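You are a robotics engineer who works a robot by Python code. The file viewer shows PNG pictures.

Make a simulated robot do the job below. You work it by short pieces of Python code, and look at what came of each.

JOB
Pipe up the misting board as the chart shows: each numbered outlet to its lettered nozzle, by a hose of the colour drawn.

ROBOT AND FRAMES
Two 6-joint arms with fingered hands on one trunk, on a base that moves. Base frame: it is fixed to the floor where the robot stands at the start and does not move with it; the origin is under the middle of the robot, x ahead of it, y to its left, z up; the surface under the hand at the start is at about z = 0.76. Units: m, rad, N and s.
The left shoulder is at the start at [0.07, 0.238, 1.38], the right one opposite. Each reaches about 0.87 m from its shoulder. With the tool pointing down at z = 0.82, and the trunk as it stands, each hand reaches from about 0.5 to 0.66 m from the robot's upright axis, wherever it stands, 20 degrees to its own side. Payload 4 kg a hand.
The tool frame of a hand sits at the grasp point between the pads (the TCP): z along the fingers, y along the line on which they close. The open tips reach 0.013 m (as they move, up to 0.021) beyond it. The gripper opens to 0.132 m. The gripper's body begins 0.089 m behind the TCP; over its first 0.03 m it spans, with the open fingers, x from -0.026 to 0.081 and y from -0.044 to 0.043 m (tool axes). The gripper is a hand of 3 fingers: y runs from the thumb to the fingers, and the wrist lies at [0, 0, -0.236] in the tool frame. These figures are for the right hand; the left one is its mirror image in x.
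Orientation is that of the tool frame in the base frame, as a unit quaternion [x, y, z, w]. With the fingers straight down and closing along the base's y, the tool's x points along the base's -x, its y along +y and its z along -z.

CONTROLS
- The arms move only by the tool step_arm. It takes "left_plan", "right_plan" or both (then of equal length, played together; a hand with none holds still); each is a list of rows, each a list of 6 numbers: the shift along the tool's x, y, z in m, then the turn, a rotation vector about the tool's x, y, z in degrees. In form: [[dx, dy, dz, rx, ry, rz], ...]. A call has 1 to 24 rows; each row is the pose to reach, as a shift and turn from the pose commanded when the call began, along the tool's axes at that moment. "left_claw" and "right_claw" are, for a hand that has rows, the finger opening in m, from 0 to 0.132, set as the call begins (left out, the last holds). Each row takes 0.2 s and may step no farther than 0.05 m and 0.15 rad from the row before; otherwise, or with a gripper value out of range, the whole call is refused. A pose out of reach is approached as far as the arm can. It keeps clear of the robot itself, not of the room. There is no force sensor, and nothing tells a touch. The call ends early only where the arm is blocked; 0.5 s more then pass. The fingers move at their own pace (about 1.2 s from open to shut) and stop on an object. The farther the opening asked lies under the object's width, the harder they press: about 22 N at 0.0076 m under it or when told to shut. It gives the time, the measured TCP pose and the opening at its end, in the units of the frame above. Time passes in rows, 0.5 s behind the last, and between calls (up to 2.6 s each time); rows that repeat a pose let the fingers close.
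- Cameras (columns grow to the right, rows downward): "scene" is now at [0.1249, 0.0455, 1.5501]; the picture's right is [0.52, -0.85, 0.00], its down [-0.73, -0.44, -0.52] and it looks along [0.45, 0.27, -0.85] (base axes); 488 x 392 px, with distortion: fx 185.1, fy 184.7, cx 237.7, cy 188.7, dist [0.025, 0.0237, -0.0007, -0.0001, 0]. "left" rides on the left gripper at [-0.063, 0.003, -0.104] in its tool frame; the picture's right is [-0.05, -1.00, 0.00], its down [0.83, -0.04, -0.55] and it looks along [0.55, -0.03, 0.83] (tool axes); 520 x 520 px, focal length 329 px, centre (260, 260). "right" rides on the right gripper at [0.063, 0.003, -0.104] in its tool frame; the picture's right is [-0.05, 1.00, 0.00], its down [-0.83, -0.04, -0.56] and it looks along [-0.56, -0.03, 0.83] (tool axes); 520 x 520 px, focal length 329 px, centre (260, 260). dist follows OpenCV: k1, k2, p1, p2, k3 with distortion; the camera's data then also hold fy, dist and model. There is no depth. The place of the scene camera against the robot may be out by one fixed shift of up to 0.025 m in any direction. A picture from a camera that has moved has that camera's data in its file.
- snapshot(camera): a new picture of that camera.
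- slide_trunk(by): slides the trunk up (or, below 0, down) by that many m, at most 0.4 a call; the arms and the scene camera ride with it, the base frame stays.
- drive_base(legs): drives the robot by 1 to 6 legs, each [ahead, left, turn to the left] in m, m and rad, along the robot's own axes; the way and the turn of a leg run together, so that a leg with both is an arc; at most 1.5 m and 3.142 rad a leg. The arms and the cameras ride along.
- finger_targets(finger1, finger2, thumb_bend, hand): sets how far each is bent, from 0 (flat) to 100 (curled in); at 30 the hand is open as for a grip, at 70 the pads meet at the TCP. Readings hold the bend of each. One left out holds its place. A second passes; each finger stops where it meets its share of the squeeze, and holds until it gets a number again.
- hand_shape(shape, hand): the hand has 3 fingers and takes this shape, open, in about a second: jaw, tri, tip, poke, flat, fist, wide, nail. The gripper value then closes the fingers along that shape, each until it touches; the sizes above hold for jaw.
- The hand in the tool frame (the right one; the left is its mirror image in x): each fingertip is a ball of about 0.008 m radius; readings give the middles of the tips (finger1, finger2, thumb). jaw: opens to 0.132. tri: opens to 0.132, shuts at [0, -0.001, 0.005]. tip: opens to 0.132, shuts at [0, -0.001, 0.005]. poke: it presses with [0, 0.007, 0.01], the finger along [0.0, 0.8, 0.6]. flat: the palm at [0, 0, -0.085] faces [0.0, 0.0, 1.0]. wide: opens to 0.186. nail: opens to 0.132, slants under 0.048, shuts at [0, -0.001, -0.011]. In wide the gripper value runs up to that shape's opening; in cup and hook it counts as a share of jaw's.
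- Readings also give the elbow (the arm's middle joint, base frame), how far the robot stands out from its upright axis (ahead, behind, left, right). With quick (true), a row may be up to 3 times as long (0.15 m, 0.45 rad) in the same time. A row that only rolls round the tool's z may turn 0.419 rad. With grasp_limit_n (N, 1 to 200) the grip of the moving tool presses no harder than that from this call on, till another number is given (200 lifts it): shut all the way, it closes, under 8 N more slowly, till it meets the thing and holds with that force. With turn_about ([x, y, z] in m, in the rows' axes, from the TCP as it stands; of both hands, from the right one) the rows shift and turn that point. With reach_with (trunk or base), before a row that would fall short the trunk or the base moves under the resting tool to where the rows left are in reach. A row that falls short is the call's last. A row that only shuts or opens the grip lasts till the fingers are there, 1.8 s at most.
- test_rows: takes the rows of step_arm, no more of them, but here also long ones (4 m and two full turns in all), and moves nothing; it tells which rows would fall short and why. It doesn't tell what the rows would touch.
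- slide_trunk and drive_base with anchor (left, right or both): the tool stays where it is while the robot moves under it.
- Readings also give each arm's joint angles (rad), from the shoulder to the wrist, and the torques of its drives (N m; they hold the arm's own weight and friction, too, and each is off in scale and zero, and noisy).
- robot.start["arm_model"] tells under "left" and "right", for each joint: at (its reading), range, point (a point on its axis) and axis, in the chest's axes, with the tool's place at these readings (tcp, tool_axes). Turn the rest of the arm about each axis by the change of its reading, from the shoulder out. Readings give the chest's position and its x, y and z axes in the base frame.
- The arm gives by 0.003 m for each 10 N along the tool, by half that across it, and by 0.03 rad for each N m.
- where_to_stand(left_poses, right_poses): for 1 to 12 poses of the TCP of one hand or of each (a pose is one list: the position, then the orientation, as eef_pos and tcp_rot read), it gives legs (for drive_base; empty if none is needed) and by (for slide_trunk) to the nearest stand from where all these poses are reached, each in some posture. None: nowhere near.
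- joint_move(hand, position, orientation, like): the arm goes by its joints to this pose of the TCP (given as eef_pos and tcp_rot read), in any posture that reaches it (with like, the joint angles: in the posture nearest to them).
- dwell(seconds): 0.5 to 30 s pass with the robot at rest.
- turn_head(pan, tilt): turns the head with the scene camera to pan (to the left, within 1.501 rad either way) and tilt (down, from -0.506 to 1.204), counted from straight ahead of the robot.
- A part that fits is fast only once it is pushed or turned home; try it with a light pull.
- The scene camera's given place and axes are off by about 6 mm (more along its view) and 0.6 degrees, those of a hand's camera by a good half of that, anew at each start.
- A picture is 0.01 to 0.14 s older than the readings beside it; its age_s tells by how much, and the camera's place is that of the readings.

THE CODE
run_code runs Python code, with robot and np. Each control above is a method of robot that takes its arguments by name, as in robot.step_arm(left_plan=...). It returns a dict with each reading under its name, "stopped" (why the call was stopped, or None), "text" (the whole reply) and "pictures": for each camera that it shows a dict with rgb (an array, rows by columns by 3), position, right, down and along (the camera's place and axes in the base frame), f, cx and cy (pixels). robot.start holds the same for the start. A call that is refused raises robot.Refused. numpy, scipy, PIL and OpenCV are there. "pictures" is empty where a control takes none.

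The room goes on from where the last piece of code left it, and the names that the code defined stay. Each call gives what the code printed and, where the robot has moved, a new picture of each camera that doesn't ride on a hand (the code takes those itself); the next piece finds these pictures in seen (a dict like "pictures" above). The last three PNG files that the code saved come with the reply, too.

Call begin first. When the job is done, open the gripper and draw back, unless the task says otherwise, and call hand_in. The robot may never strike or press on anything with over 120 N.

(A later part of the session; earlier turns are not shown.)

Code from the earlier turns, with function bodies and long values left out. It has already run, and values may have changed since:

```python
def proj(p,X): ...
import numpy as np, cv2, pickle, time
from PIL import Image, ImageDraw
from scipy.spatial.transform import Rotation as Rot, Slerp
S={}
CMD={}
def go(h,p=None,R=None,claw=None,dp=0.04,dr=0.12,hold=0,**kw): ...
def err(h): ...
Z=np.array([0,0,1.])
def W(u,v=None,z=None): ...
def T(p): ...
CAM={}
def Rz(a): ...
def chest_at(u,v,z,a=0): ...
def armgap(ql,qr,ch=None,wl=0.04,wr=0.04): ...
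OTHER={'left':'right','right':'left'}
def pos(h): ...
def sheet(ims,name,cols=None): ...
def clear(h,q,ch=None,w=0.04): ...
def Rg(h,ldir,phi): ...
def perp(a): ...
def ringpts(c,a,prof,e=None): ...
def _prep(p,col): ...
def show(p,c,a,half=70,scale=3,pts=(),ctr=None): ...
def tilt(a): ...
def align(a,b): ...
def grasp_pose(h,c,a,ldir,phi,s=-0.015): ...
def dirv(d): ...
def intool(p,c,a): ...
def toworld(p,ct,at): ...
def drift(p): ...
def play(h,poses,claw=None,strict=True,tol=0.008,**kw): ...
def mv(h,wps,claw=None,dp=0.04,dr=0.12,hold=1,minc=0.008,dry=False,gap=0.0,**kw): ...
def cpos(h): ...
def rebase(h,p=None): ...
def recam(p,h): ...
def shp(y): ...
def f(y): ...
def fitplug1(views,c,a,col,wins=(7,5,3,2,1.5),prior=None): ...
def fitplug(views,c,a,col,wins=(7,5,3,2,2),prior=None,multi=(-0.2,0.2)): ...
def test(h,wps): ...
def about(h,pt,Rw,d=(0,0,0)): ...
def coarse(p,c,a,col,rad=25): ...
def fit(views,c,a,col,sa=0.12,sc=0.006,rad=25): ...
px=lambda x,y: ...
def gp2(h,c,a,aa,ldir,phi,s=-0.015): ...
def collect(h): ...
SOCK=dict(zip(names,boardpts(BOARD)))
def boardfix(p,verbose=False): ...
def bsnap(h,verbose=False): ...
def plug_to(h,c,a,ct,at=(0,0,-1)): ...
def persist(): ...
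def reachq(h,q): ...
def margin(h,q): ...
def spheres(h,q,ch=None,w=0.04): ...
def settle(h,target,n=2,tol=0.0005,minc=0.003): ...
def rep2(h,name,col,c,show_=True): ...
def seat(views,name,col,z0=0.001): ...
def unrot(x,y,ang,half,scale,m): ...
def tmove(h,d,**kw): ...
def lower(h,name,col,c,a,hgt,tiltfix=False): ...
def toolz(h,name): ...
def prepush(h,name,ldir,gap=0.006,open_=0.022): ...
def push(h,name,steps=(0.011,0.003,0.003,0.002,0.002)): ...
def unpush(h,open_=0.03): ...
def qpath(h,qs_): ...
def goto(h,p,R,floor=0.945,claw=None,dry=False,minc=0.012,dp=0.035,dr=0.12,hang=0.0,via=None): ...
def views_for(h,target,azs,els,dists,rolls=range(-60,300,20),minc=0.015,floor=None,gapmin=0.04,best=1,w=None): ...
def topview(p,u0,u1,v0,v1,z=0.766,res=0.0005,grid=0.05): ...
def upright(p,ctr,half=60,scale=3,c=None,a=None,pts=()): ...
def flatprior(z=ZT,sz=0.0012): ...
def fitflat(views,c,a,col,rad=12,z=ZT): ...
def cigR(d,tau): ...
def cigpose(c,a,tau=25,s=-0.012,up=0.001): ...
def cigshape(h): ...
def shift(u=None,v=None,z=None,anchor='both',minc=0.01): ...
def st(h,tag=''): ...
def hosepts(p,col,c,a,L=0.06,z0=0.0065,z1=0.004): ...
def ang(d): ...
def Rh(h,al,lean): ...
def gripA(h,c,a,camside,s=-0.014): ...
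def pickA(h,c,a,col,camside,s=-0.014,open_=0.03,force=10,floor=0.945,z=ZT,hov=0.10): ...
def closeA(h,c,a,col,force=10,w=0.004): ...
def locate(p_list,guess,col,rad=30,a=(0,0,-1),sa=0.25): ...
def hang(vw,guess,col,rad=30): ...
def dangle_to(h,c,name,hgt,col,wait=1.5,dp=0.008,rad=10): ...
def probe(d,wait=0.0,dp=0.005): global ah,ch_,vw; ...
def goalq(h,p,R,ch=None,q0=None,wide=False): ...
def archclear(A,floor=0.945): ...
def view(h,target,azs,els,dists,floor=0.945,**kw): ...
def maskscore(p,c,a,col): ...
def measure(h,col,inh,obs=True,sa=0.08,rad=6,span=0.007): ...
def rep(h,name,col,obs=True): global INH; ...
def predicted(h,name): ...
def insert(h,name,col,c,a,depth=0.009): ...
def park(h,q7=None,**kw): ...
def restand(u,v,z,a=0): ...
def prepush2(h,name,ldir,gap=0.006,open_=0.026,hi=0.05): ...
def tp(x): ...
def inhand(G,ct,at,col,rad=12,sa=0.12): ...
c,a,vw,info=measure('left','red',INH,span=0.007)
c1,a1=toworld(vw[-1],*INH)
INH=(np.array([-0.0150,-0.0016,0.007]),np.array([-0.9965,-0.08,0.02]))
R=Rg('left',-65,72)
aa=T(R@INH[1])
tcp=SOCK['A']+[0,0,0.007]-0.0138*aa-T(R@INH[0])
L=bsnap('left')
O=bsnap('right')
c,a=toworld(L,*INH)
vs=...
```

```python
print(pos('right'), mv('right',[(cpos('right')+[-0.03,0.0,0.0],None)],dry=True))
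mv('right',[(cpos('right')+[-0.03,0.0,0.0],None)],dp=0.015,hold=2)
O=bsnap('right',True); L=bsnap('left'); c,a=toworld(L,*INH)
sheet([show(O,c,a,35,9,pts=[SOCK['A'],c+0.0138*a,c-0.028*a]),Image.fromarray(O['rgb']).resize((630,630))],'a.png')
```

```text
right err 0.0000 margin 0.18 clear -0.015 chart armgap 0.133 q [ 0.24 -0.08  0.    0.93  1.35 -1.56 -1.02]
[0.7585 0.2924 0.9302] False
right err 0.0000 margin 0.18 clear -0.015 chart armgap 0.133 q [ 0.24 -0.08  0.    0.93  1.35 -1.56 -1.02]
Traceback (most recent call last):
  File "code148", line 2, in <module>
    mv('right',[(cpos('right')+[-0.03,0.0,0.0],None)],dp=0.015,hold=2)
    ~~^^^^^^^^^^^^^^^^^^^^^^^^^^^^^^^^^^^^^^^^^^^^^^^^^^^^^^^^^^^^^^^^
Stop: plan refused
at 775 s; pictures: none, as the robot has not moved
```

```python
print(clear('right',S['right_joint angles'],None,S['right_width']))
for d in ([0.0,0,0.03],[0.015,0,0.0],[-0.025,0,0.03],[-0.025,0,0.05]): mv('right',[(cpos('right')+d,None)],dry=True)
```

```text
{'chart': np.float64(0.01862875661951014), 'wall': np.float64(0.025529688446190975), 'table': np.float64(0.13857820469780838), 'board': np.float64(0.09857820469780834), 'shelf': np.float64(0.5771229694427886)}
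right err 0.0000 margin 0.18 clear 0.012 chart armgap 0.142 q [ 0.3  -0.08  0.    0.95  1.36 -1.58 -0.94]
right err 0.0000 margin 0.19 clear 0.011 wall armgap 0.130 q [ 0.46 -0.07  0.    0.6   1.37 -1.53 -1.13]
right err 0.0000 margin 0.17 clear -0.014 chart armgap 0.154 q [ 0.2  -0.08  0.    1.08  1.35 -1.59 -0.9 ]
right err 0.0000 margin 0.17 clear -0.013 chart armgap 0.147 q [ 0.17 -0.09  0.    1.18  1.34 -1.6  -0.83]
at 775 s; pictures: none, as the robot has not moved
```

```python
p,R=CMD['right']
for d in (-25,25):
    R2=R@Rz(d); cp=T(p+R2@CAM['right'][0]); al=T(R2@CAM['right'][1][:,2]); dd=SOCK['A']-cp; dd/=np.linalg.norm(dd)
    print(d,cp,T(p+R@CAM['right'][0]),np.degrees(np.arccos(dd@al)),mv('right',[(None,R2)],dry=True))
```

```text
right err 0.0000 margin 0.18 clear 0.021 chart armgap 0.121 q [ 0.37 -0.07  0.    0.73  1.37 -1.55 -1.51]
-25 [0.7158 0.1871 0.9773] [0.7351 0.1916 0.9959] 12.649277599741112 True
right err 0.0000 margin 0.18 clear 0.014 wall armgap 0.122 q [ 0.37 -0.07  0.    0.73  1.37 -1.55 -0.64]
25 [0.7604 0.1954 1.0045] [0.7351 0.1916 0.9959] 7.482827186993187 True
at 775 s; pictures: none, as the robot has not moved
```

```python
mv('right',[(None,CMD['right'][1]@Rz(-30))],hold=2)
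O=bsnap('right',True); L=bsnap('left'); c,a=toworld(L,*INH)
sheet([show(O,c,a,35,9,pts=[SOCK['A'],c+0.0138*a,c-0.028*a]),Image.fromarray(O['rgb']).resize((630,630))],'a.png')
```

```text
right holes ['A', 'F'] fix mm [-0.6 -1.3  0.8  0.4 -0.1  0.1] res 0.12
at 776 s; pictures: scene, a.png
```

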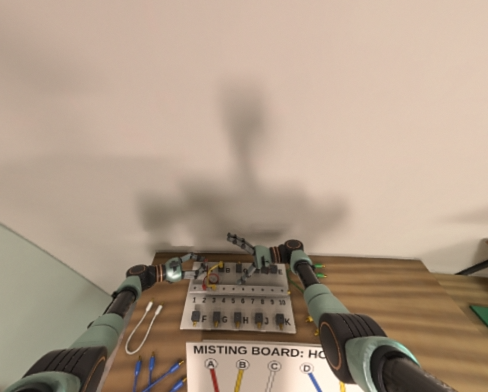

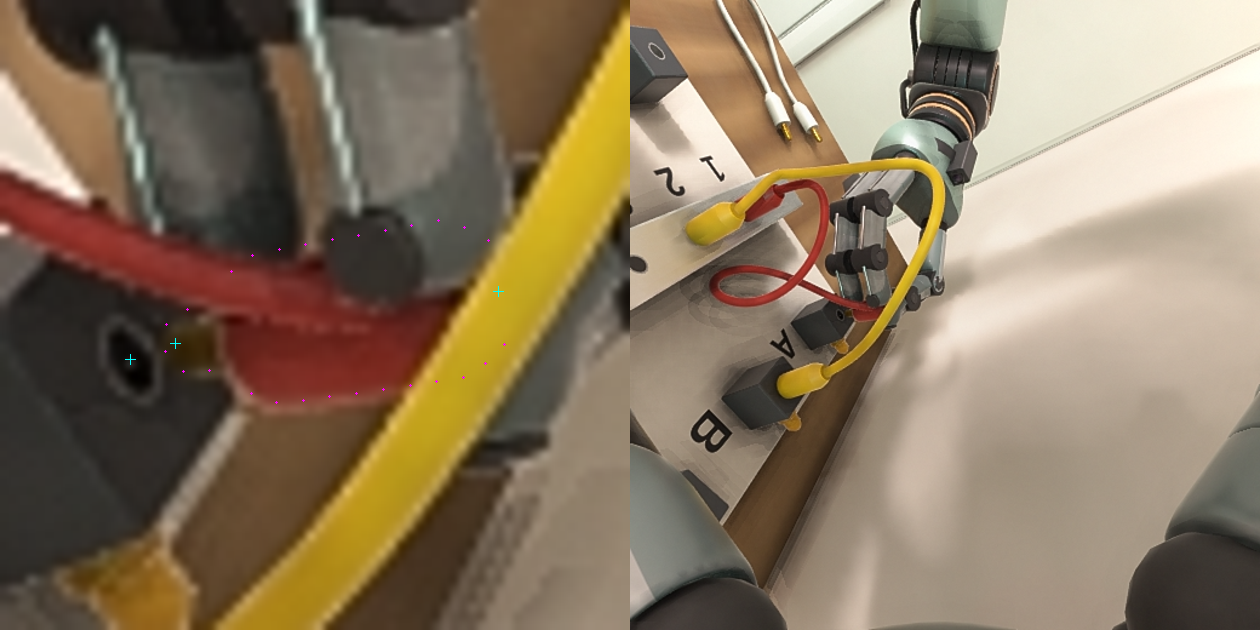

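```python
def two(h,name,col,tag=''):
    global INH
    G=bsnap(h); O=bsnap(OTHER[h]); c,a,info=inhand(G,*INH,col,rad=5,sa=0.2); ih=intool(G,c,a)
    print(tag,'tip',((c+0.0138*a-SOCK[name])*1000).round(1),'tilt',tilt(a),'t-cmd',((T(G['tool'][0])-cpos(h))*1000).round(1),'inh',(ih[0]*1000).round(1),ih[1].round(2),'w',S[h+'_width'],info['score'])
    return c,a,G,O,[upright(O,SOCK[name]+[0,0,0.012],32,6,c,a,pts=[SOCK[name]]),show(G,c,a,64,3,pts=[SOCK[name]])]
mv('left',[(cpos('left')+[0,0,-0.005],None)],dp=0.003,hold=2,minc=0.003); c,a,G,O,im1=two('left','A','red')
sheet(im1,'a.png')
```

```text
tip [-1.  -1.9  2.5] tilt (np.float64(17.9), np.float64(101.0)) t-cmd [-0.7 -2.4  0.1] inh [-15.1  -1.6   7.1] [-1.   -0.08  0.01] w 0.0076 73.3
at 777 s; pictures: scene, a.png
```

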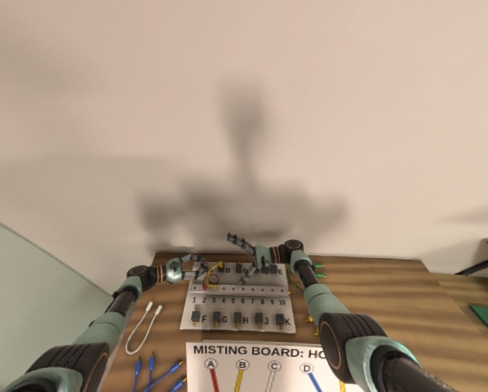

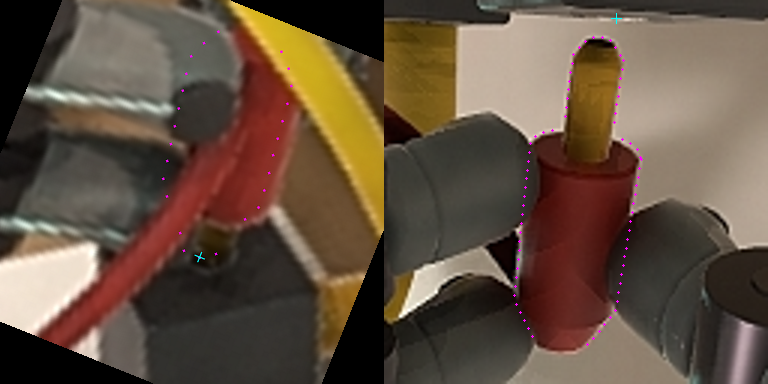

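```python
mv('left',[(cpos('left')+[0.001,0.0014,0],None)],dp=0.003,hold=2,minc=0.003); c,a,G,O,im1=two('left','A','red')
e=c+0.0138*a-SOCK['A']; 
mv('left',[(cpos('left')+[-e[0]*0.7,-e[1]*0.7,-0.001],None),(cpos('left')+[-e[0]*0.7,-e[1]*0.7+0.0005,-0.0058],None)],dp=0.002,hold=2,minc=0.003); c,a,G,O,im2=two('left','A','red')
sheet(im1+im2,'a.png')
```

```text
tip [0.5 0.7 1.9] tilt (np.float64(17.9), np.float64(101.0)) t-cmd [-0.2 -1.2 -0.5] inh [-15.1  -1.6   7.1] [-1.   -0.08  0.01] w 0.0076 72.4
 tip [-0.5  3.1 -1.4] tilt (np.float64(24.6), np.float64(104.0)) t-cmd [-0.4 -0.5  0.4] inh [-14.2  -1.7   6.7] [-0.99 -0.08 -0.11] w 0.0081 64.3
at 779 s; pictures: scene, a.png
```

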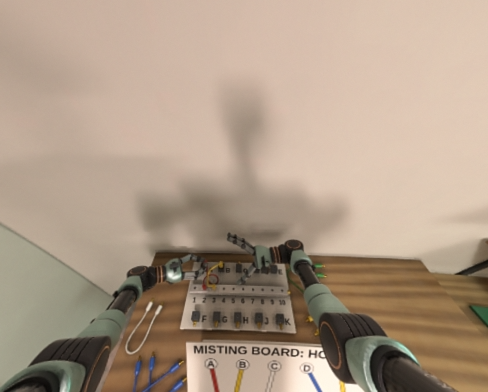

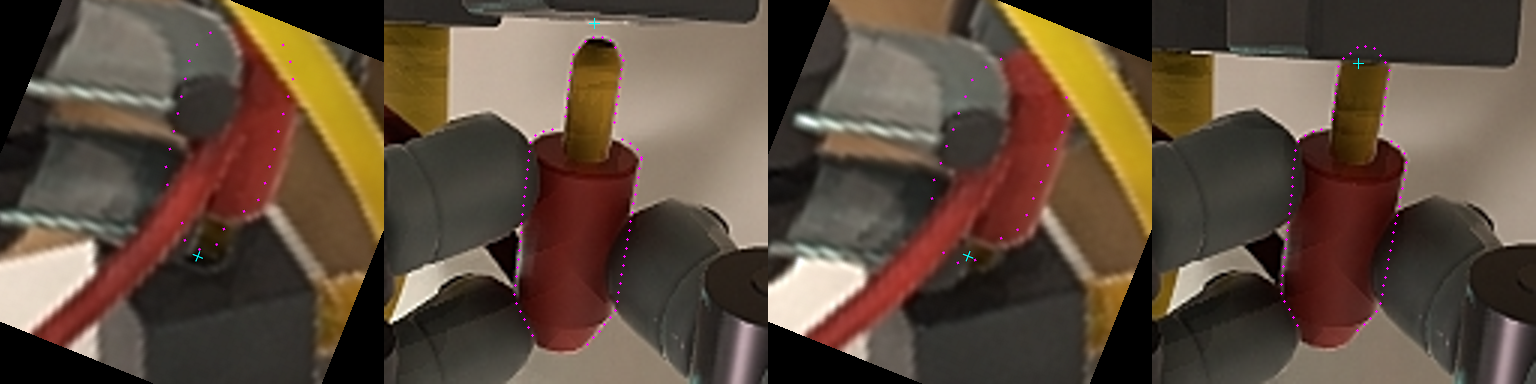

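```python
d=dirv(100); ims=[]
for k in range(2):
    mv('left',[(cpos('left')+d*0.0035+[0,0,-0.0012],None)],dp=0.0015,hold=2,minc=0.003)
    G=bsnap('left'); c,a=toworld(G,*INH); print('rigid tip',((c+0.0138*a-SOCK['A'])*1000).round(1),'tcp',((T(G['tool'][0])-SOCK['A'])*1000).round(1))
    c,a,G,O,im=two('left','A','red'); ims+=im
sheet(ims,'a.png')
```

```text
rigid tip [ 0.3  0.3 -3. ] tcp [-1.3 -2.5 26.6]
 tip [-1.4  2.7 -0.1] tilt (np.float64(29.3), np.float64(108.0)) t-cmd [ 0.4 -4.9  1.5] inh [-13.3  -1.3   6.3] [-0.98 -0.06 -0.2 ] w 0.0086 47.8
rigid tip [-0.9  6.  -2.4] tcp [-2.5  3.2 27.2]
 tip [-3.1  7.1  0.2] tilt (np.float64(24.5), np.float64(111.0)) t-cmd [-0.3 -2.7  3.3] inh [-13.2  -0.8   6.3] [-0.99 -0.03 -0.12] w 0.0087 44.8
at 782 s; pictures: scene, a.png
```

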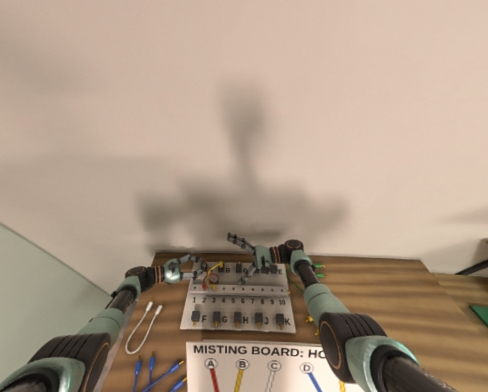

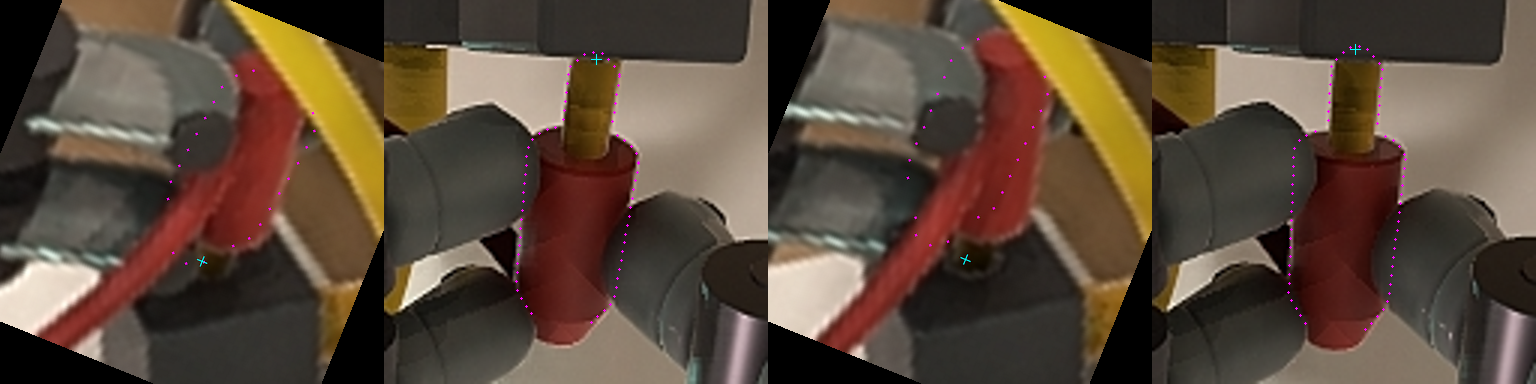

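```python
def fithole(views,name,col,depth,a,sa=0.2):
    a=np.array(a,float)/np.linalg.norm(a); c=SOCK[name]-(0.0138-depth)*a; a0=a.copy()
    def pr(cc,aa):
        t=(SOCK[name][2]-cc[2])/aa[2]; x=cc+t*aa-SOCK[name]
        return np.r_[x[:2]/0.0004,(aa-a0)/sa*0.7]
    c,a,info=fitplug1(views,c,a,col,(5,4,3,2,2),pr); dep=0.0138-(SOCK[name][2]-c[2])/a[2]
    return c,a,dep,info
for a0 in ([0,0,-1],[0,0.15,-1],[0,-0.1,-1]):
    c,a,dep,info=fithole([O,G],'A','red',0.003,a0); print(tilt(a),dep,info,intool(G,c,a))
print(S['left_joint torques'],err('left'))
sheet([upright(O,SOCK['A']+[0,0,0.012],32,9,c,a,pts=[SOCK['A'],c-0.028*a]),show(G,c,a,64,4.5,pts=[SOCK['A']]),Image.fromarray(G['rgb'])],'a.png')
```

```text
(np.float64(14.2), np.float64(107.0)) 0.0012077448608667773 {'n': [28, 69], 'med': 0.35, 'score': 66.2, 'sh': array([-1.2,  0.4,  0.6,  0.1, -0.4, -0.3])} (array([-0.0121, -0.0008,  0.0113]), array([-0.9973, -0.0353,  0.065 ]))
(np.float64(14.5), np.float64(108.0)) 0.0011832871460391355 {'n': [28, 69], 'med': 0.38, 'score': 65.8, 'sh': array([-1.2,  0.3,  0.5,  0.2, -0.4, -0.3])} (array([-0.0121, -0.0008,  0.0114]), array([-0.9977, -0.0332,  0.0598]))
(np.float64(12.9), np.float64(107.0)) 0.001474152042959618 {'n': [27, 69], 'med': 0.41, 'score': 65.9, 'sh': array([-0.7,  0.5,  0.4,  0.1, -0.3, -0.4])} (array([-0.0124, -0.0008,  0.0111]), array([-0.9955, -0.0335,  0.0883]))
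[7.44, 4.2, -0.58, 3.04, -0.1, 0.23, -0.17] (array([ 1.4, -2.6,  3.1]), array([-0.36, -0.06, -0.39]))
at 782 s; pictures: a.png
```

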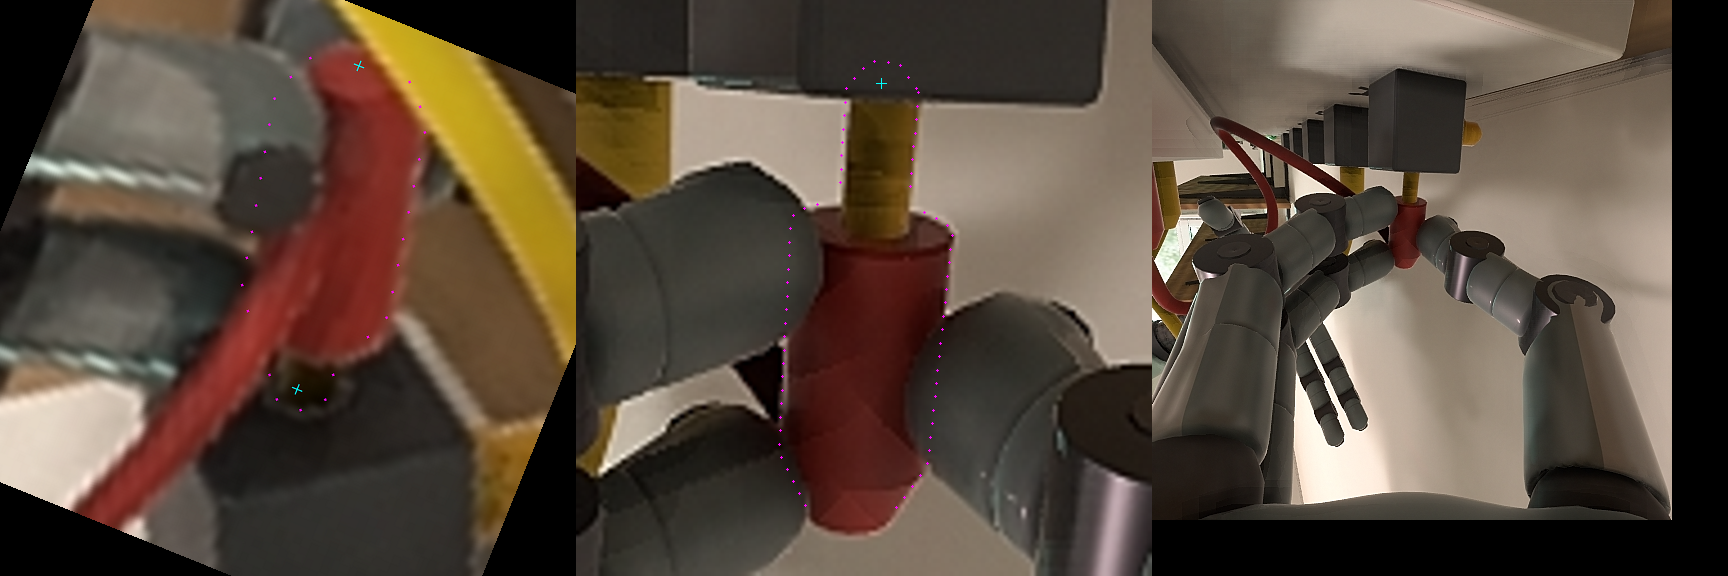

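```python
t=T(G['tool'][0]); mv('left',[(cpos('left')+[0,-0.001,0.003],None)],dp=0.002,hold=2,minc=0.003)
G=bsnap('left');O=bsnap('right'); c,a,dep,info=fithole([O,G],'A','red',0.002,a); print(tilt(a),dep,info,intool(G,c,a),S['left_joint torques'],drift(G))
INH=intool(G,c,a)
Rw=align(W(a),-Z); 
for fr in (0.5,0.65,0.8):
    Rf=Rot.from_rotvec(Rot.from_matrix(Rw).as_rotvec()*fr).as_matrix(); p,R=about('left',SOCK['A'],Rf,(0,0,-0.0065))
    for (u,v,z) in ((0.30,0.25,1.415),(0.30,0.25,1.395),(0.30,0.28,1.415),(0.30,0.28,1.40)):
        ch=chest_at(u,v,z); q=goalq('left',W(p),R,ch); qr=goalq('right',*CMD['right'],ch)
        lowest=(p+T(R@np.array([-0.081,0,-0.089])))[2]-0.7605
        print(fr,(u,v,z),None if q is None else q.round(2),round(lowest,4),None if qr is None else (qr.round(2),round(min(clear('right',qr,ch,0.18).values()),3)))
```

```text
(np.float64(18.5), np.float64(110.0)) 0.0005787962281804879 {'n': [32, 79], 'med': 0.52, 'score': 63.1, 'sh': array([-0.8, -0.4,  1. ,  0.1, -0.5,  0. ])} (array([-0.0109, -0.0007,  0.0132]), array([-0.9996, -0.0285, -0.0067])) [8.9, 2.86, -0.08, 4.83, 0.91, -0.48, -0.15] [-0.0001 -0.0006  0.0001]
0.5 (0.3, 0.25, 1.415) None -0.0025 (array([ 0.39, -0.08,  0.  ,  0.7 ,  1.36, -1.54, -1.61]), np.float64(0.024))
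0.5 (0.3, 0.25, 1.395) None -0.0025 (array([ 0.33, -0.09,  0.  ,  0.86,  1.35, -1.57, -1.51]), np.float64(-0.003))
0.5 (0.3, 0.28, 1.415) None -0.0025 (array([ 0.38, -0.03,  0.  ,  0.72,  1.39, -1.58, -1.61]), np.float64(0.021))
0.5 (0.3, 0.28, 1.4) None -0.0025 (array([ 0.34, -0.03,  0.  ,  0.84,  1.39, -1.6 , -1.53]), np.float64(0.001))
0.65 (0.3, 0.25, 1.415) None -0.0077 (array([ 0.39, -0.08,  0.  ,  0.7 ,  1.36, -1.54, -1.61]), np.float64(0.024))
0.65 (0.3, 0.25, 1.395) None -0.0077 (array([ 0.33, -0.09,  0.  ,  0.86,  1.35, -1.57, -1.51]), np.float64(-0.003))
0.65 (0.3, 0.28, 1.415) None -0.0077 (array([ 0.38, -0.03,  0.  ,  0.72,  1.39, -1.58, -1.61]), np.float64(0.021))
0.65 (0.3, 0.28, 1.4) None -0.0077 (array([ 0.34, -0.03,  0.  ,  0.84,  1.39, -1.6 , -1.53]), np.float64(0.001))
0.8 (0.3, 0.25, 1.415) None -0.0128 (array([ 0.39, -0.08,  0.  ,  0.7 ,  1.36, -1.54, -1.61]), np.float64(0.024))
0.8 (0.3, 0.25, 1.395) None -0.0128 (array([ 0.33, -0.09,  0.  ,  0.86,  1.35, -1.57, -1.51]), np.float64(-0.003))
0.8 (0.3, 0.28, 1.415) None -0.0128 (array([ 0.38, -0.03,  0.  ,  0.72,  1.39, -1.58, -1.61]), np.float64(0.021))
0.8 (0.3, 0.28, 1.4) None -0.0128 (array([ 0.34, -0.03,  0.  ,  0.84,  1.39, -1.6 , -1.53]), np.float64(0.001))
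at 783 s; pictures: scene
```

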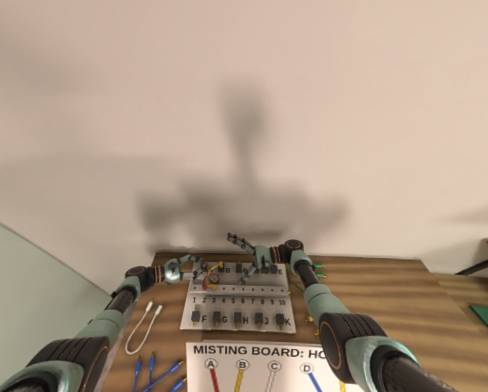

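```python
print(S['left_fingertips'],S['left_width'])
sheet([upright(O,SOCK['A']+[0,0,0.012],32,9,c,a,pts=[SOCK['A'],c-0.028*a]),show(G,c,a,64,4.5,pts=[SOCK['A']]),Image.fromarray(O['rgb'])],'a.png')
```

```text
[[-0.0112, 0.0124, 0.0056], [0.0117, 0.0136, 0.0046], [0.0006, -0.0121, 0.0032]] 0.008
at 783 s; pictures: a.png
```

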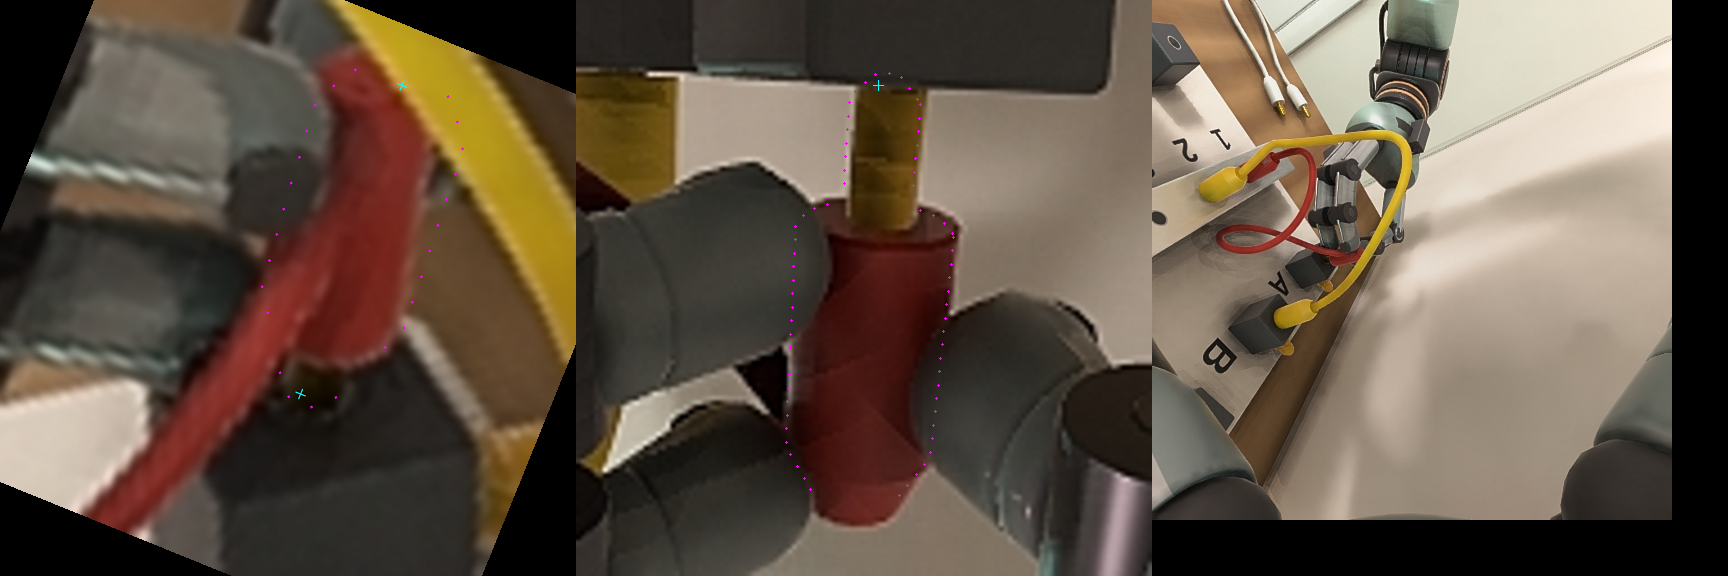

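```python
def inhole(G,name,col,a,depth=0.003,sa=0.25,sxy=0.0012):
    a=np.array(a,float)/np.linalg.norm(a); c=SOCK[name]-(0.0138-depth)*a; a0=a.copy(); c,_=coarse(G,c,a,col,6)
    d=SOCK[name]-T(G['position']); d[2]=0; d/=np.linalg.norm(d); n=np.cross(Z,d)
    def pr(cc,aa):
        t=(SOCK[name][2]-cc[2])/aa[2]; x=cc+t*aa-SOCK[name]
        return np.r_[x@d/0.0001,x@n/sxy,(aa-a0)/sa*0.7]
    G2=dict(G); pb,pg,im=_prep(G,col); pg=pg.copy()
    tipuv=proj(G,W(SOCK[name]))[0]; yy,xx=np.mgrid[:520,:520]; pg[np.hypot(xx-tipuv[0],yy-tipuv[1])<0.0045*G['f']/np.linalg.norm(SOCK[name]-T(G['position']))]=0; G2['_'+col]=(pb,pg,im)
    c,a,info=fitplug1([G2],c,a,col,(5,4,3,2,2),pr); dep=0.0138-(SOCK[name][2]-c[2])/a[2]
    return c,a,dep,info
def ih(h,name,col,a,dep):
    G=bsnap(h); c,a,dep,info=inhole(G,name,col,a,dep); ct,at=intool(G,c,a)
    print('tilt',tilt(a),'depth %.1f'%(dep*1000),'inh',(ct*1000).round(1),at.round(2),'thumb z %.1f'%((ct-0.0145*at)[2]*1000),'t-cmd',(drift(G)*1000).round(1),'tips',(np.array(S[h+'_fingertips'])[:,1]*1000).round(1),'tq',S[h+'_joint torques'][0],S[h+'_joint torques'][3],info['score'])
    return c,a,dep,G,show(G,c,a,64,3,pts=[SOCK[name]])
c,a,dep,G,i1=ih('left','A','red',[0,0.2,-1],0.003)
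mv('left',[(cpos('left')+dirv(108)*0.003,None)],dp=0.001,hold=2,minc=0.003)
c,a,dep,G,i2=ih('left','A','red',a,dep); O=bsnap('right')
sheet([i1,i2,upright(O,SOCK['A']+[0,0,0.012],32,6,c,a,pts=[SOCK['A'],c-0.028*a])],'a.png')
```

```text
tilt (np.float64(15.8), np.float64(109.0)) depth 1.7 inh [-12.1  -1.1  12.5] [-1.   -0.03  0.04] thumb z 11.9 t-cmd [-0.1 -0.6  0.1] tips [ 12.4  13.6 -12.1] tq 8.9 4.83 47.6
tilt (np.float64(18.6), np.float64(113.0)) depth 0.4 inh [-9.8 -0.8 14. ] [-1.   -0.01 -0.01] thumb z 14.2 t-cmd [ 0.9 -2.1 -0.6] tips [ 12.4  13.6 -12.1] tq 8.98 4.25 42.7
at 784 s; pictures: scene, a.png
```

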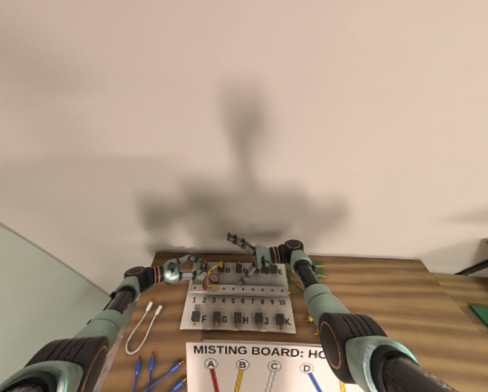

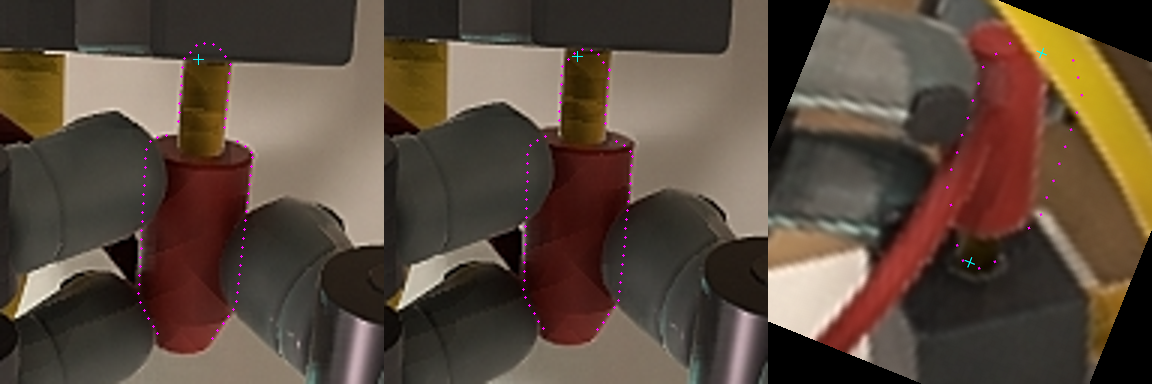

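```python
ims=[]
for k in range(2):
    mv('left',[(cpos('left')+[-0.0003,0.0003,-0.0025],None)],dp=0.001,hold=2,minc=0.003)
    G=bsnap('left'); print(((T(G['tool'][0])-SOCK['A'])*1000).round(1),(drift(G)*1000).round(1),S['left_joint torques'],np.array(S['left_fingertips'])[:,1])
    ims.append(show(G,None,None,64,4,pts=[SOCK['A']],ctr=SOCK['A']+[0,0,0.016]))
O=bsnap('right'); sheet(ims+[upright(O,SOCK['A']+[0,0,0.012],32,8,pts=[SOCK['A']])],'a.png')
```

```text
[-2.9  6.1 25.4] [ 0.6 -1.9  1. ] [7.89, 3.02, -0.24, 3.45, 0.13, 0.08, -0.11] [ 0.0111  0.0136 -0.011 ]
[-2.4  6.1 25.6] [ 1.4 -2.2  3.6] [7.09, 2.93, -0.05, 3.03, -0.27, 0.14, -0.17] [ 0.0111  0.0136 -0.011 ]
at 786 s; pictures: scene, a.png
```

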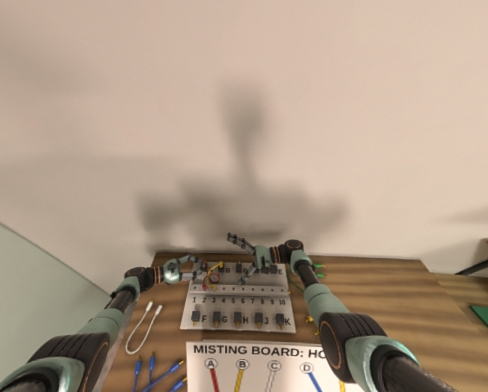

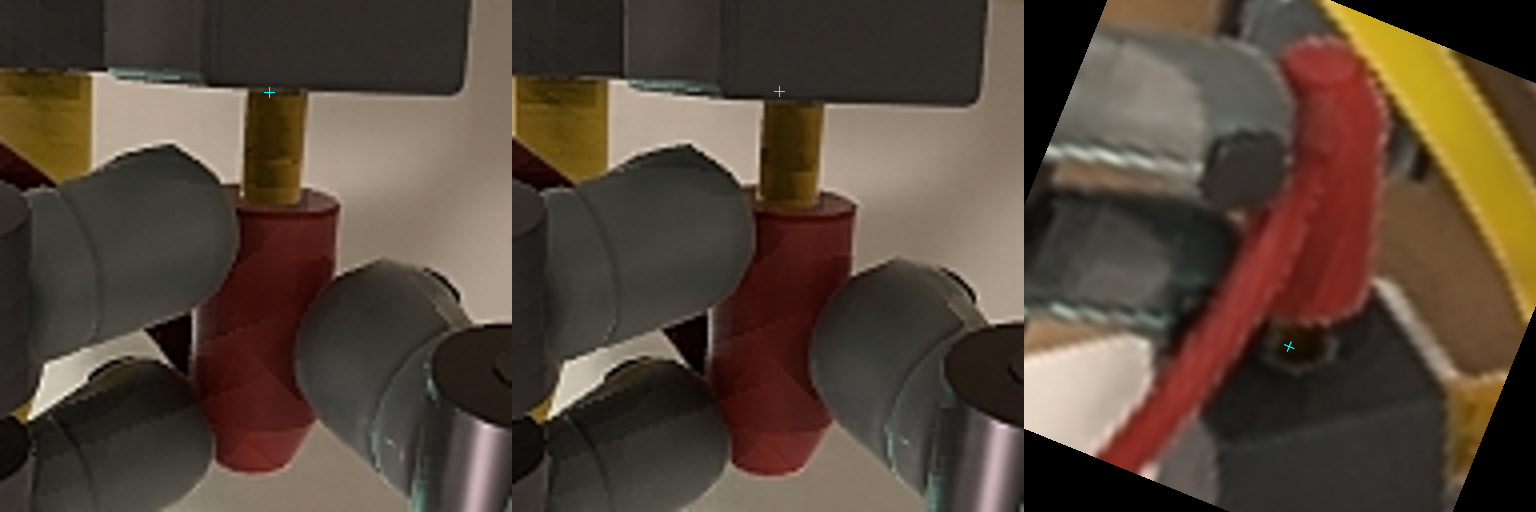

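```python
ims=[]
def lk():
    G=bsnap('left'); print(((T(G['tool'][0])-SOCK['A'])*1000).round(1),(drift(G)*1000).round(1),S['left_joint torques'],np.array(S['left_fingertips'])[:,1])
    ims.append(show(G,None,None,64,4,pts=[SOCK['A']],ctr=SOCK['A']+[0,0,0.016])); return G
p0=cpos('left')
mv('left',[(p0+[-0.0015,-0.0005,0],None),(p0+[-0.0015,-0.002,-0.001],None)],dp=0.001,hold=2,minc=0.003); G=lk()
mv('left',[(p0+[-0.001,-0.0015,-0.0025],None)],dp=0.001,hold=2,minc=0.003); G=lk()
O=bsnap('right'); sheet(ims+[upright(O,SOCK['A']+[0,0,0.012],32,8,pts=[SOCK['A']])],'a.png')
```

```text
[-5.   6.9 25.4] [0.3 0.5 4.5] [5.44, 1.88, -0.48, 2.06, -0.67, 0.15, -0.14] [ 0.0111  0.0136 -0.011 ]
[-4.4  6.6 25.1] [ 0.4 -0.2  5.6] [6.35, 2.2, -0.18, 1.67, -0.81, 0.48, -0.13] [ 0.0111  0.0136 -0.011 ]
at 788 s; pictures: scene, a.png
```

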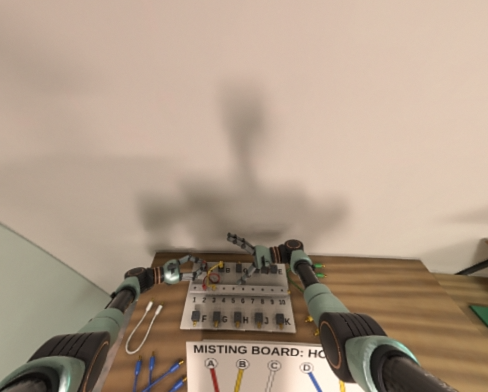

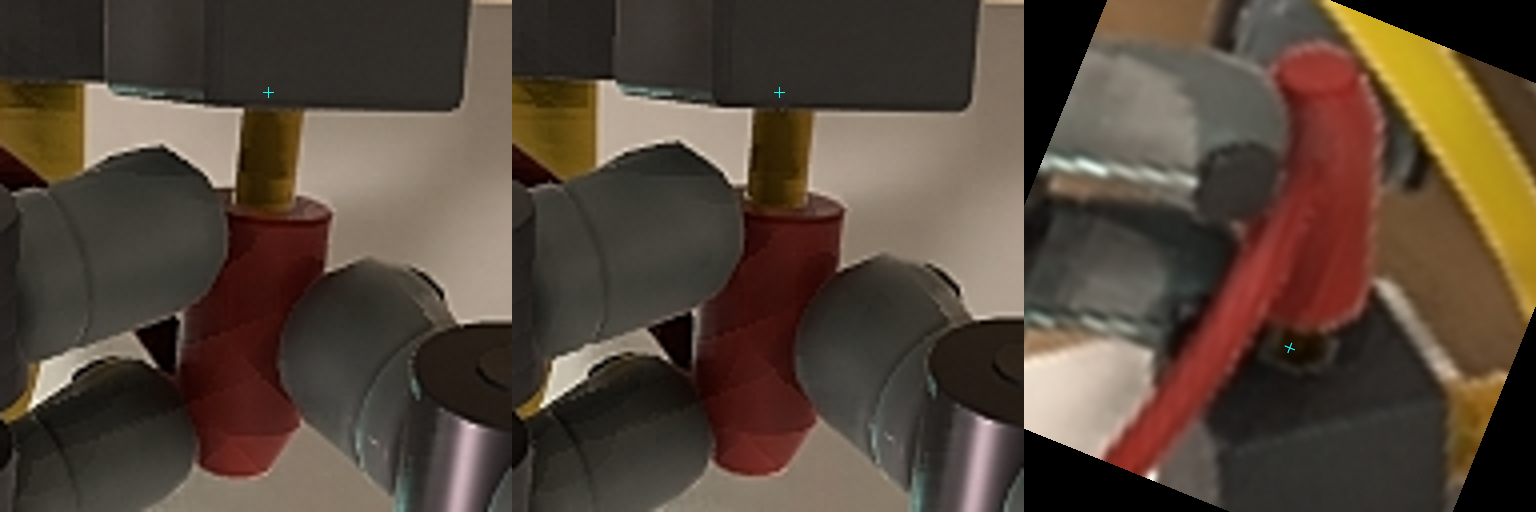

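```python
ims=[]
mv('left',[(cpos('left')+[0,0,0.003],None)],dp=0.001,hold=1,minc=0.003)
Rw=align(W(Z-0.085*dirv(25))/np.linalg.norm(Z-0.085*dirv(25)),Z)
wp=about('left',SOCK['A']+[0,0,-0.002],Rw); print(mv('left',[wp],dry=True,minc=0.003))
mv('left',[wp],dp=0.001,dr=0.02,hold=2,minc=0.003); G=lk()
O=bsnap('right')
def ringim(G,c,a,ctr,half=64,scale=6):
    m=proj(G,W(ctr))[0]; x0,y0=int(m[0])-half,int(m[1])-half
    im=Image.fromarray(G['rgb']).crop((x0,y0,x0+2*half,y0+2*half)).resize((int(2*half*scale),)*2,Image.BICUBIC); d=ImageDraw.Draw(im)
    for q in proj(G,ringpts(W(c),W(a),[(0,0.007),(0,0.003),(-0.022,0.007),(-0.028,0.004)]))[::2]:
        x,y=(q+0.5-[x0,y0])*scale; d.ellipse([x-1,y-1,x+1,y+1],fill=(0,255,255))
    return im
sheet([ringim(G,SOCK['A']+[0.001,0,0.009],-Z,SOCK['A']+[0,0,0.016]),ringim(O,SOCK['A']+[0.001,0,0.009],-Z,SOCK['A']+[0,0,0.016],32,12)],'a.png')
```

```text
left err 0.0000 margin 0.38 clear 0.020 table armgap 0.129 q [ 0.31  0.22  0.    0.53  1.7  -1.26  2.57]
True
[-1.4  6.4 24.3] [ 1.5 -1.3  1.9] [8.27, 1.39, -0.12, 2.5, -0.2, -0.01, -0.06] [ 0.0111  0.0136 -0.011 ]
at 791 s; pictures: scene, a.png
```

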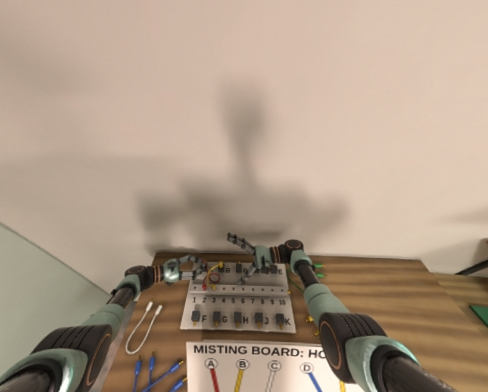

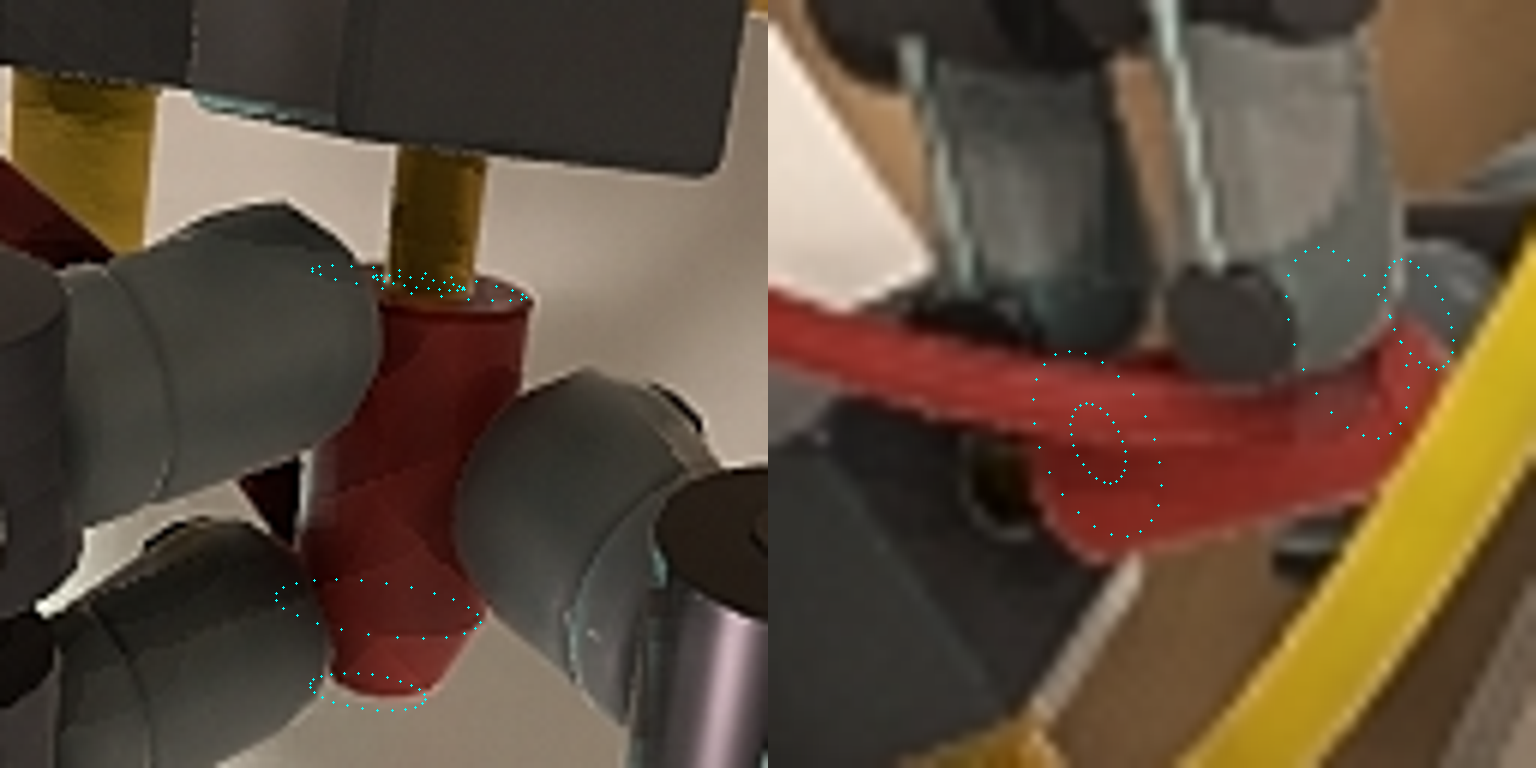

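```python
p0=cpos('left')
mv('left',[(p0+dirv(135)*0.0012,None),(p0+dirv(135)*0.0012+[0,0,-0.0035],None)],dp=0.001,hold=2,minc=0.003); G=lk(); O=bsnap('right')
sheet([ringim(G,SOCK['A']+[0.001,0,0.0065],-Z,SOCK['A']+[0,0,0.016]),ringim(O,SOCK['A']+[0.001,0,0.0065],-Z,SOCK['A']+[0,0,0.016],32,12)],'a.png')
```

```text
[-3.3  7.7 21.2] [ 0.5 -0.9  2.2] [7.66, 1.76, -0.32, 2.05, -0.46, 0.23, -0.09] [ 0.0099  0.0136 -0.011 ]
at 793 s; pictures: scene, a.png
```

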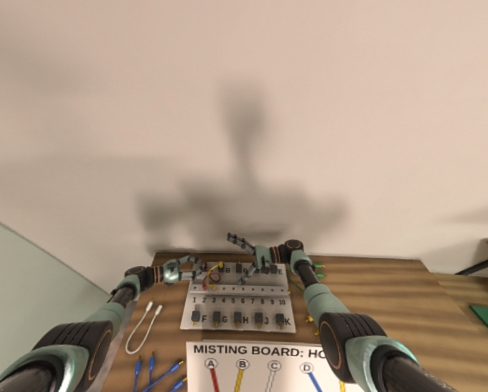

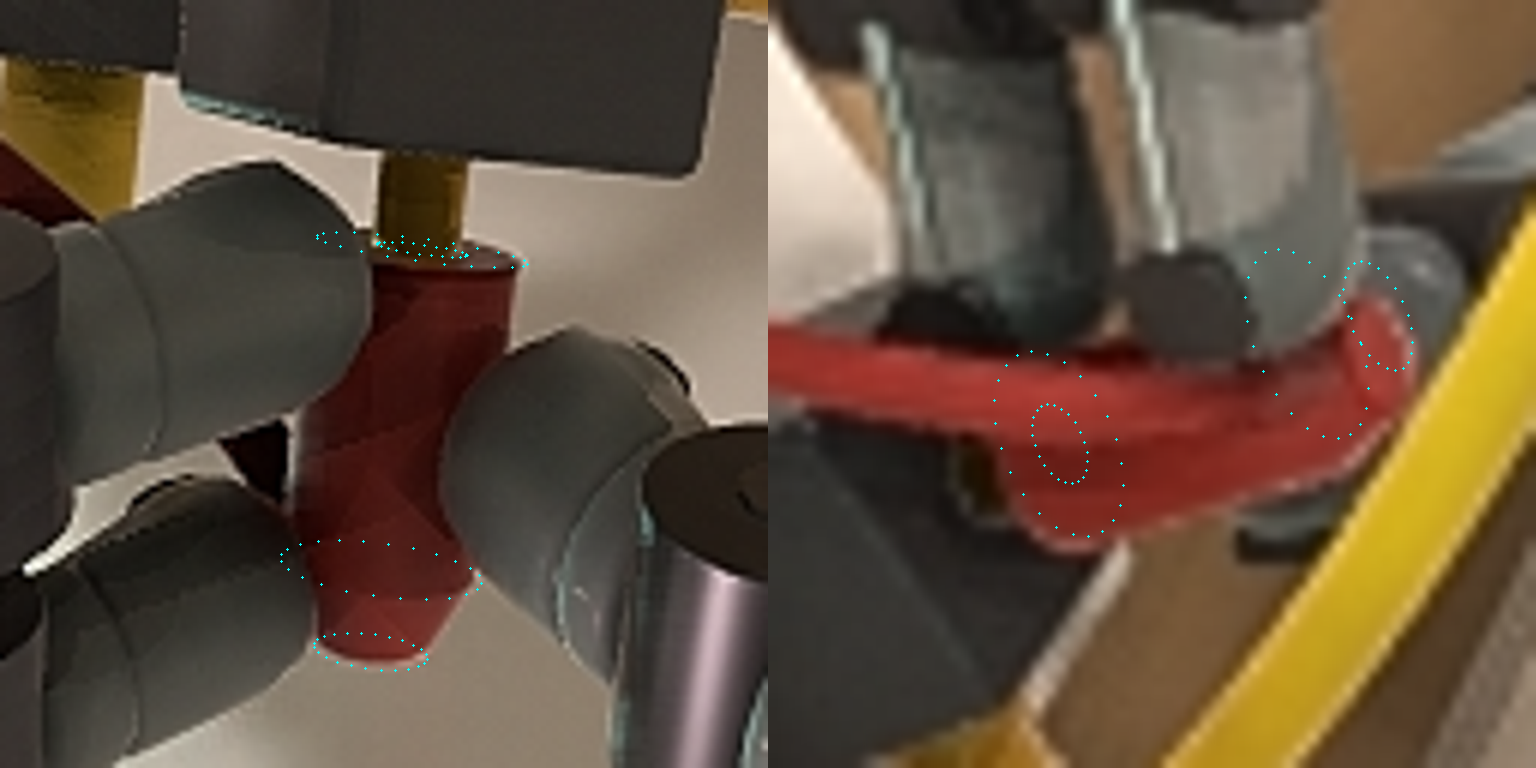

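```python
ims=[]; p0=cpos('left')
mv('left',[(p0+[0,0,-0.002],None)],dp=0.001,hold=2,minc=0.003); G=lk()
mv('left',[(p0+[0,0,0.0005],None)],dp=0.002,hold=1,minc=0.003)
go('left',claw=0.024,hold=2,grasp_limit_n=20); G=lk()
mv('left',[(cpos('left')+dirv(115)*0.035+[0,0,0.02],None)],dp=0.008,hold=2,minc=0.003); G=bsnap('left'); O=bsnap('right')
print(seat([G,O],'A','red',0.006)[0]-SOCK['A'])
sheet(ims+[Image.fromarray(G['rgb']),Image.fromarray(O['rgb'])],'a.png',2)
```

```text
[-3.2  7.8 20.8] [ 0.6 -0.8  3.9] [6.97, 1.45, -0.58, 1.89, -0.69, 0.52, -0.11] [ 0.0099  0.0136 -0.011 ]
[-5.   6.8 20. ] [-1.2 -1.8  0.6] [10.34, 2.62, -0.37, 4.2, 0.83, -0.56, -0.14] [ 0.0197  0.0195 -0.0208]
[ 0.0014 -0.0003  0.0066]
at 798 s; pictures: scene, a.png
```

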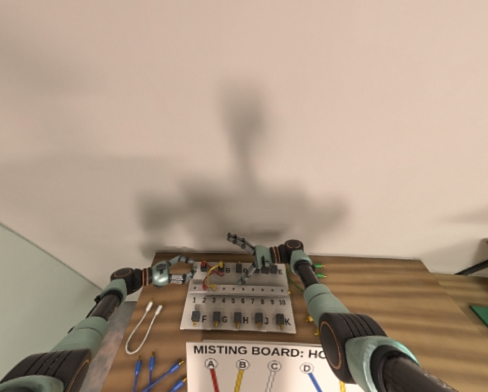

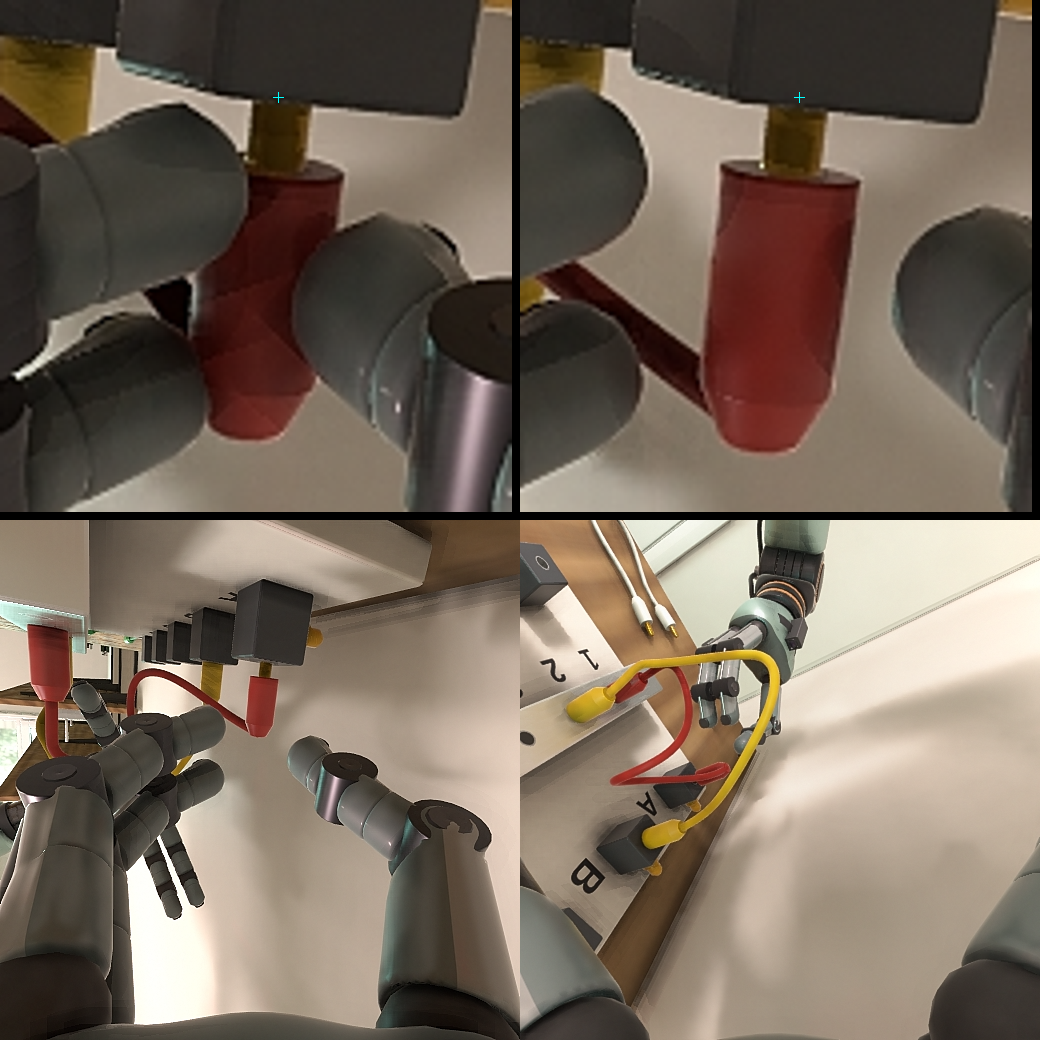

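```python
for ld in range(-180,180,20):
    R=Rg('left',ld,0); out=[]
    for dz in (0.025,0.10):
        q=goalq('left',W(SOCK['A']+[0,0,dz]),R)
        out.append(None if q is None else (q.round(2),round(min(clear('left',q,None,0.03).values()),3),round(armgap(q,S['right_joint angles'],None,0.03,0.18),3)))
    print(ld,out)
```

```text
-180 [None, None]
-160 [None, None]
-140 [None, None]
-120 [None, None]
-100 [None, None]
-80 [None, None]
-60 [None, None]
-40 [None, None]
-20 [None, None]
0 [None, None]
20 [None, None]
40 [None, None]
60 [None, None]
80 [None, None]
100 [None, None]
120 [None, None]
140 [None, None]
160 [None, None]
at 798 s; pictures: none, as the robot has not moved
```

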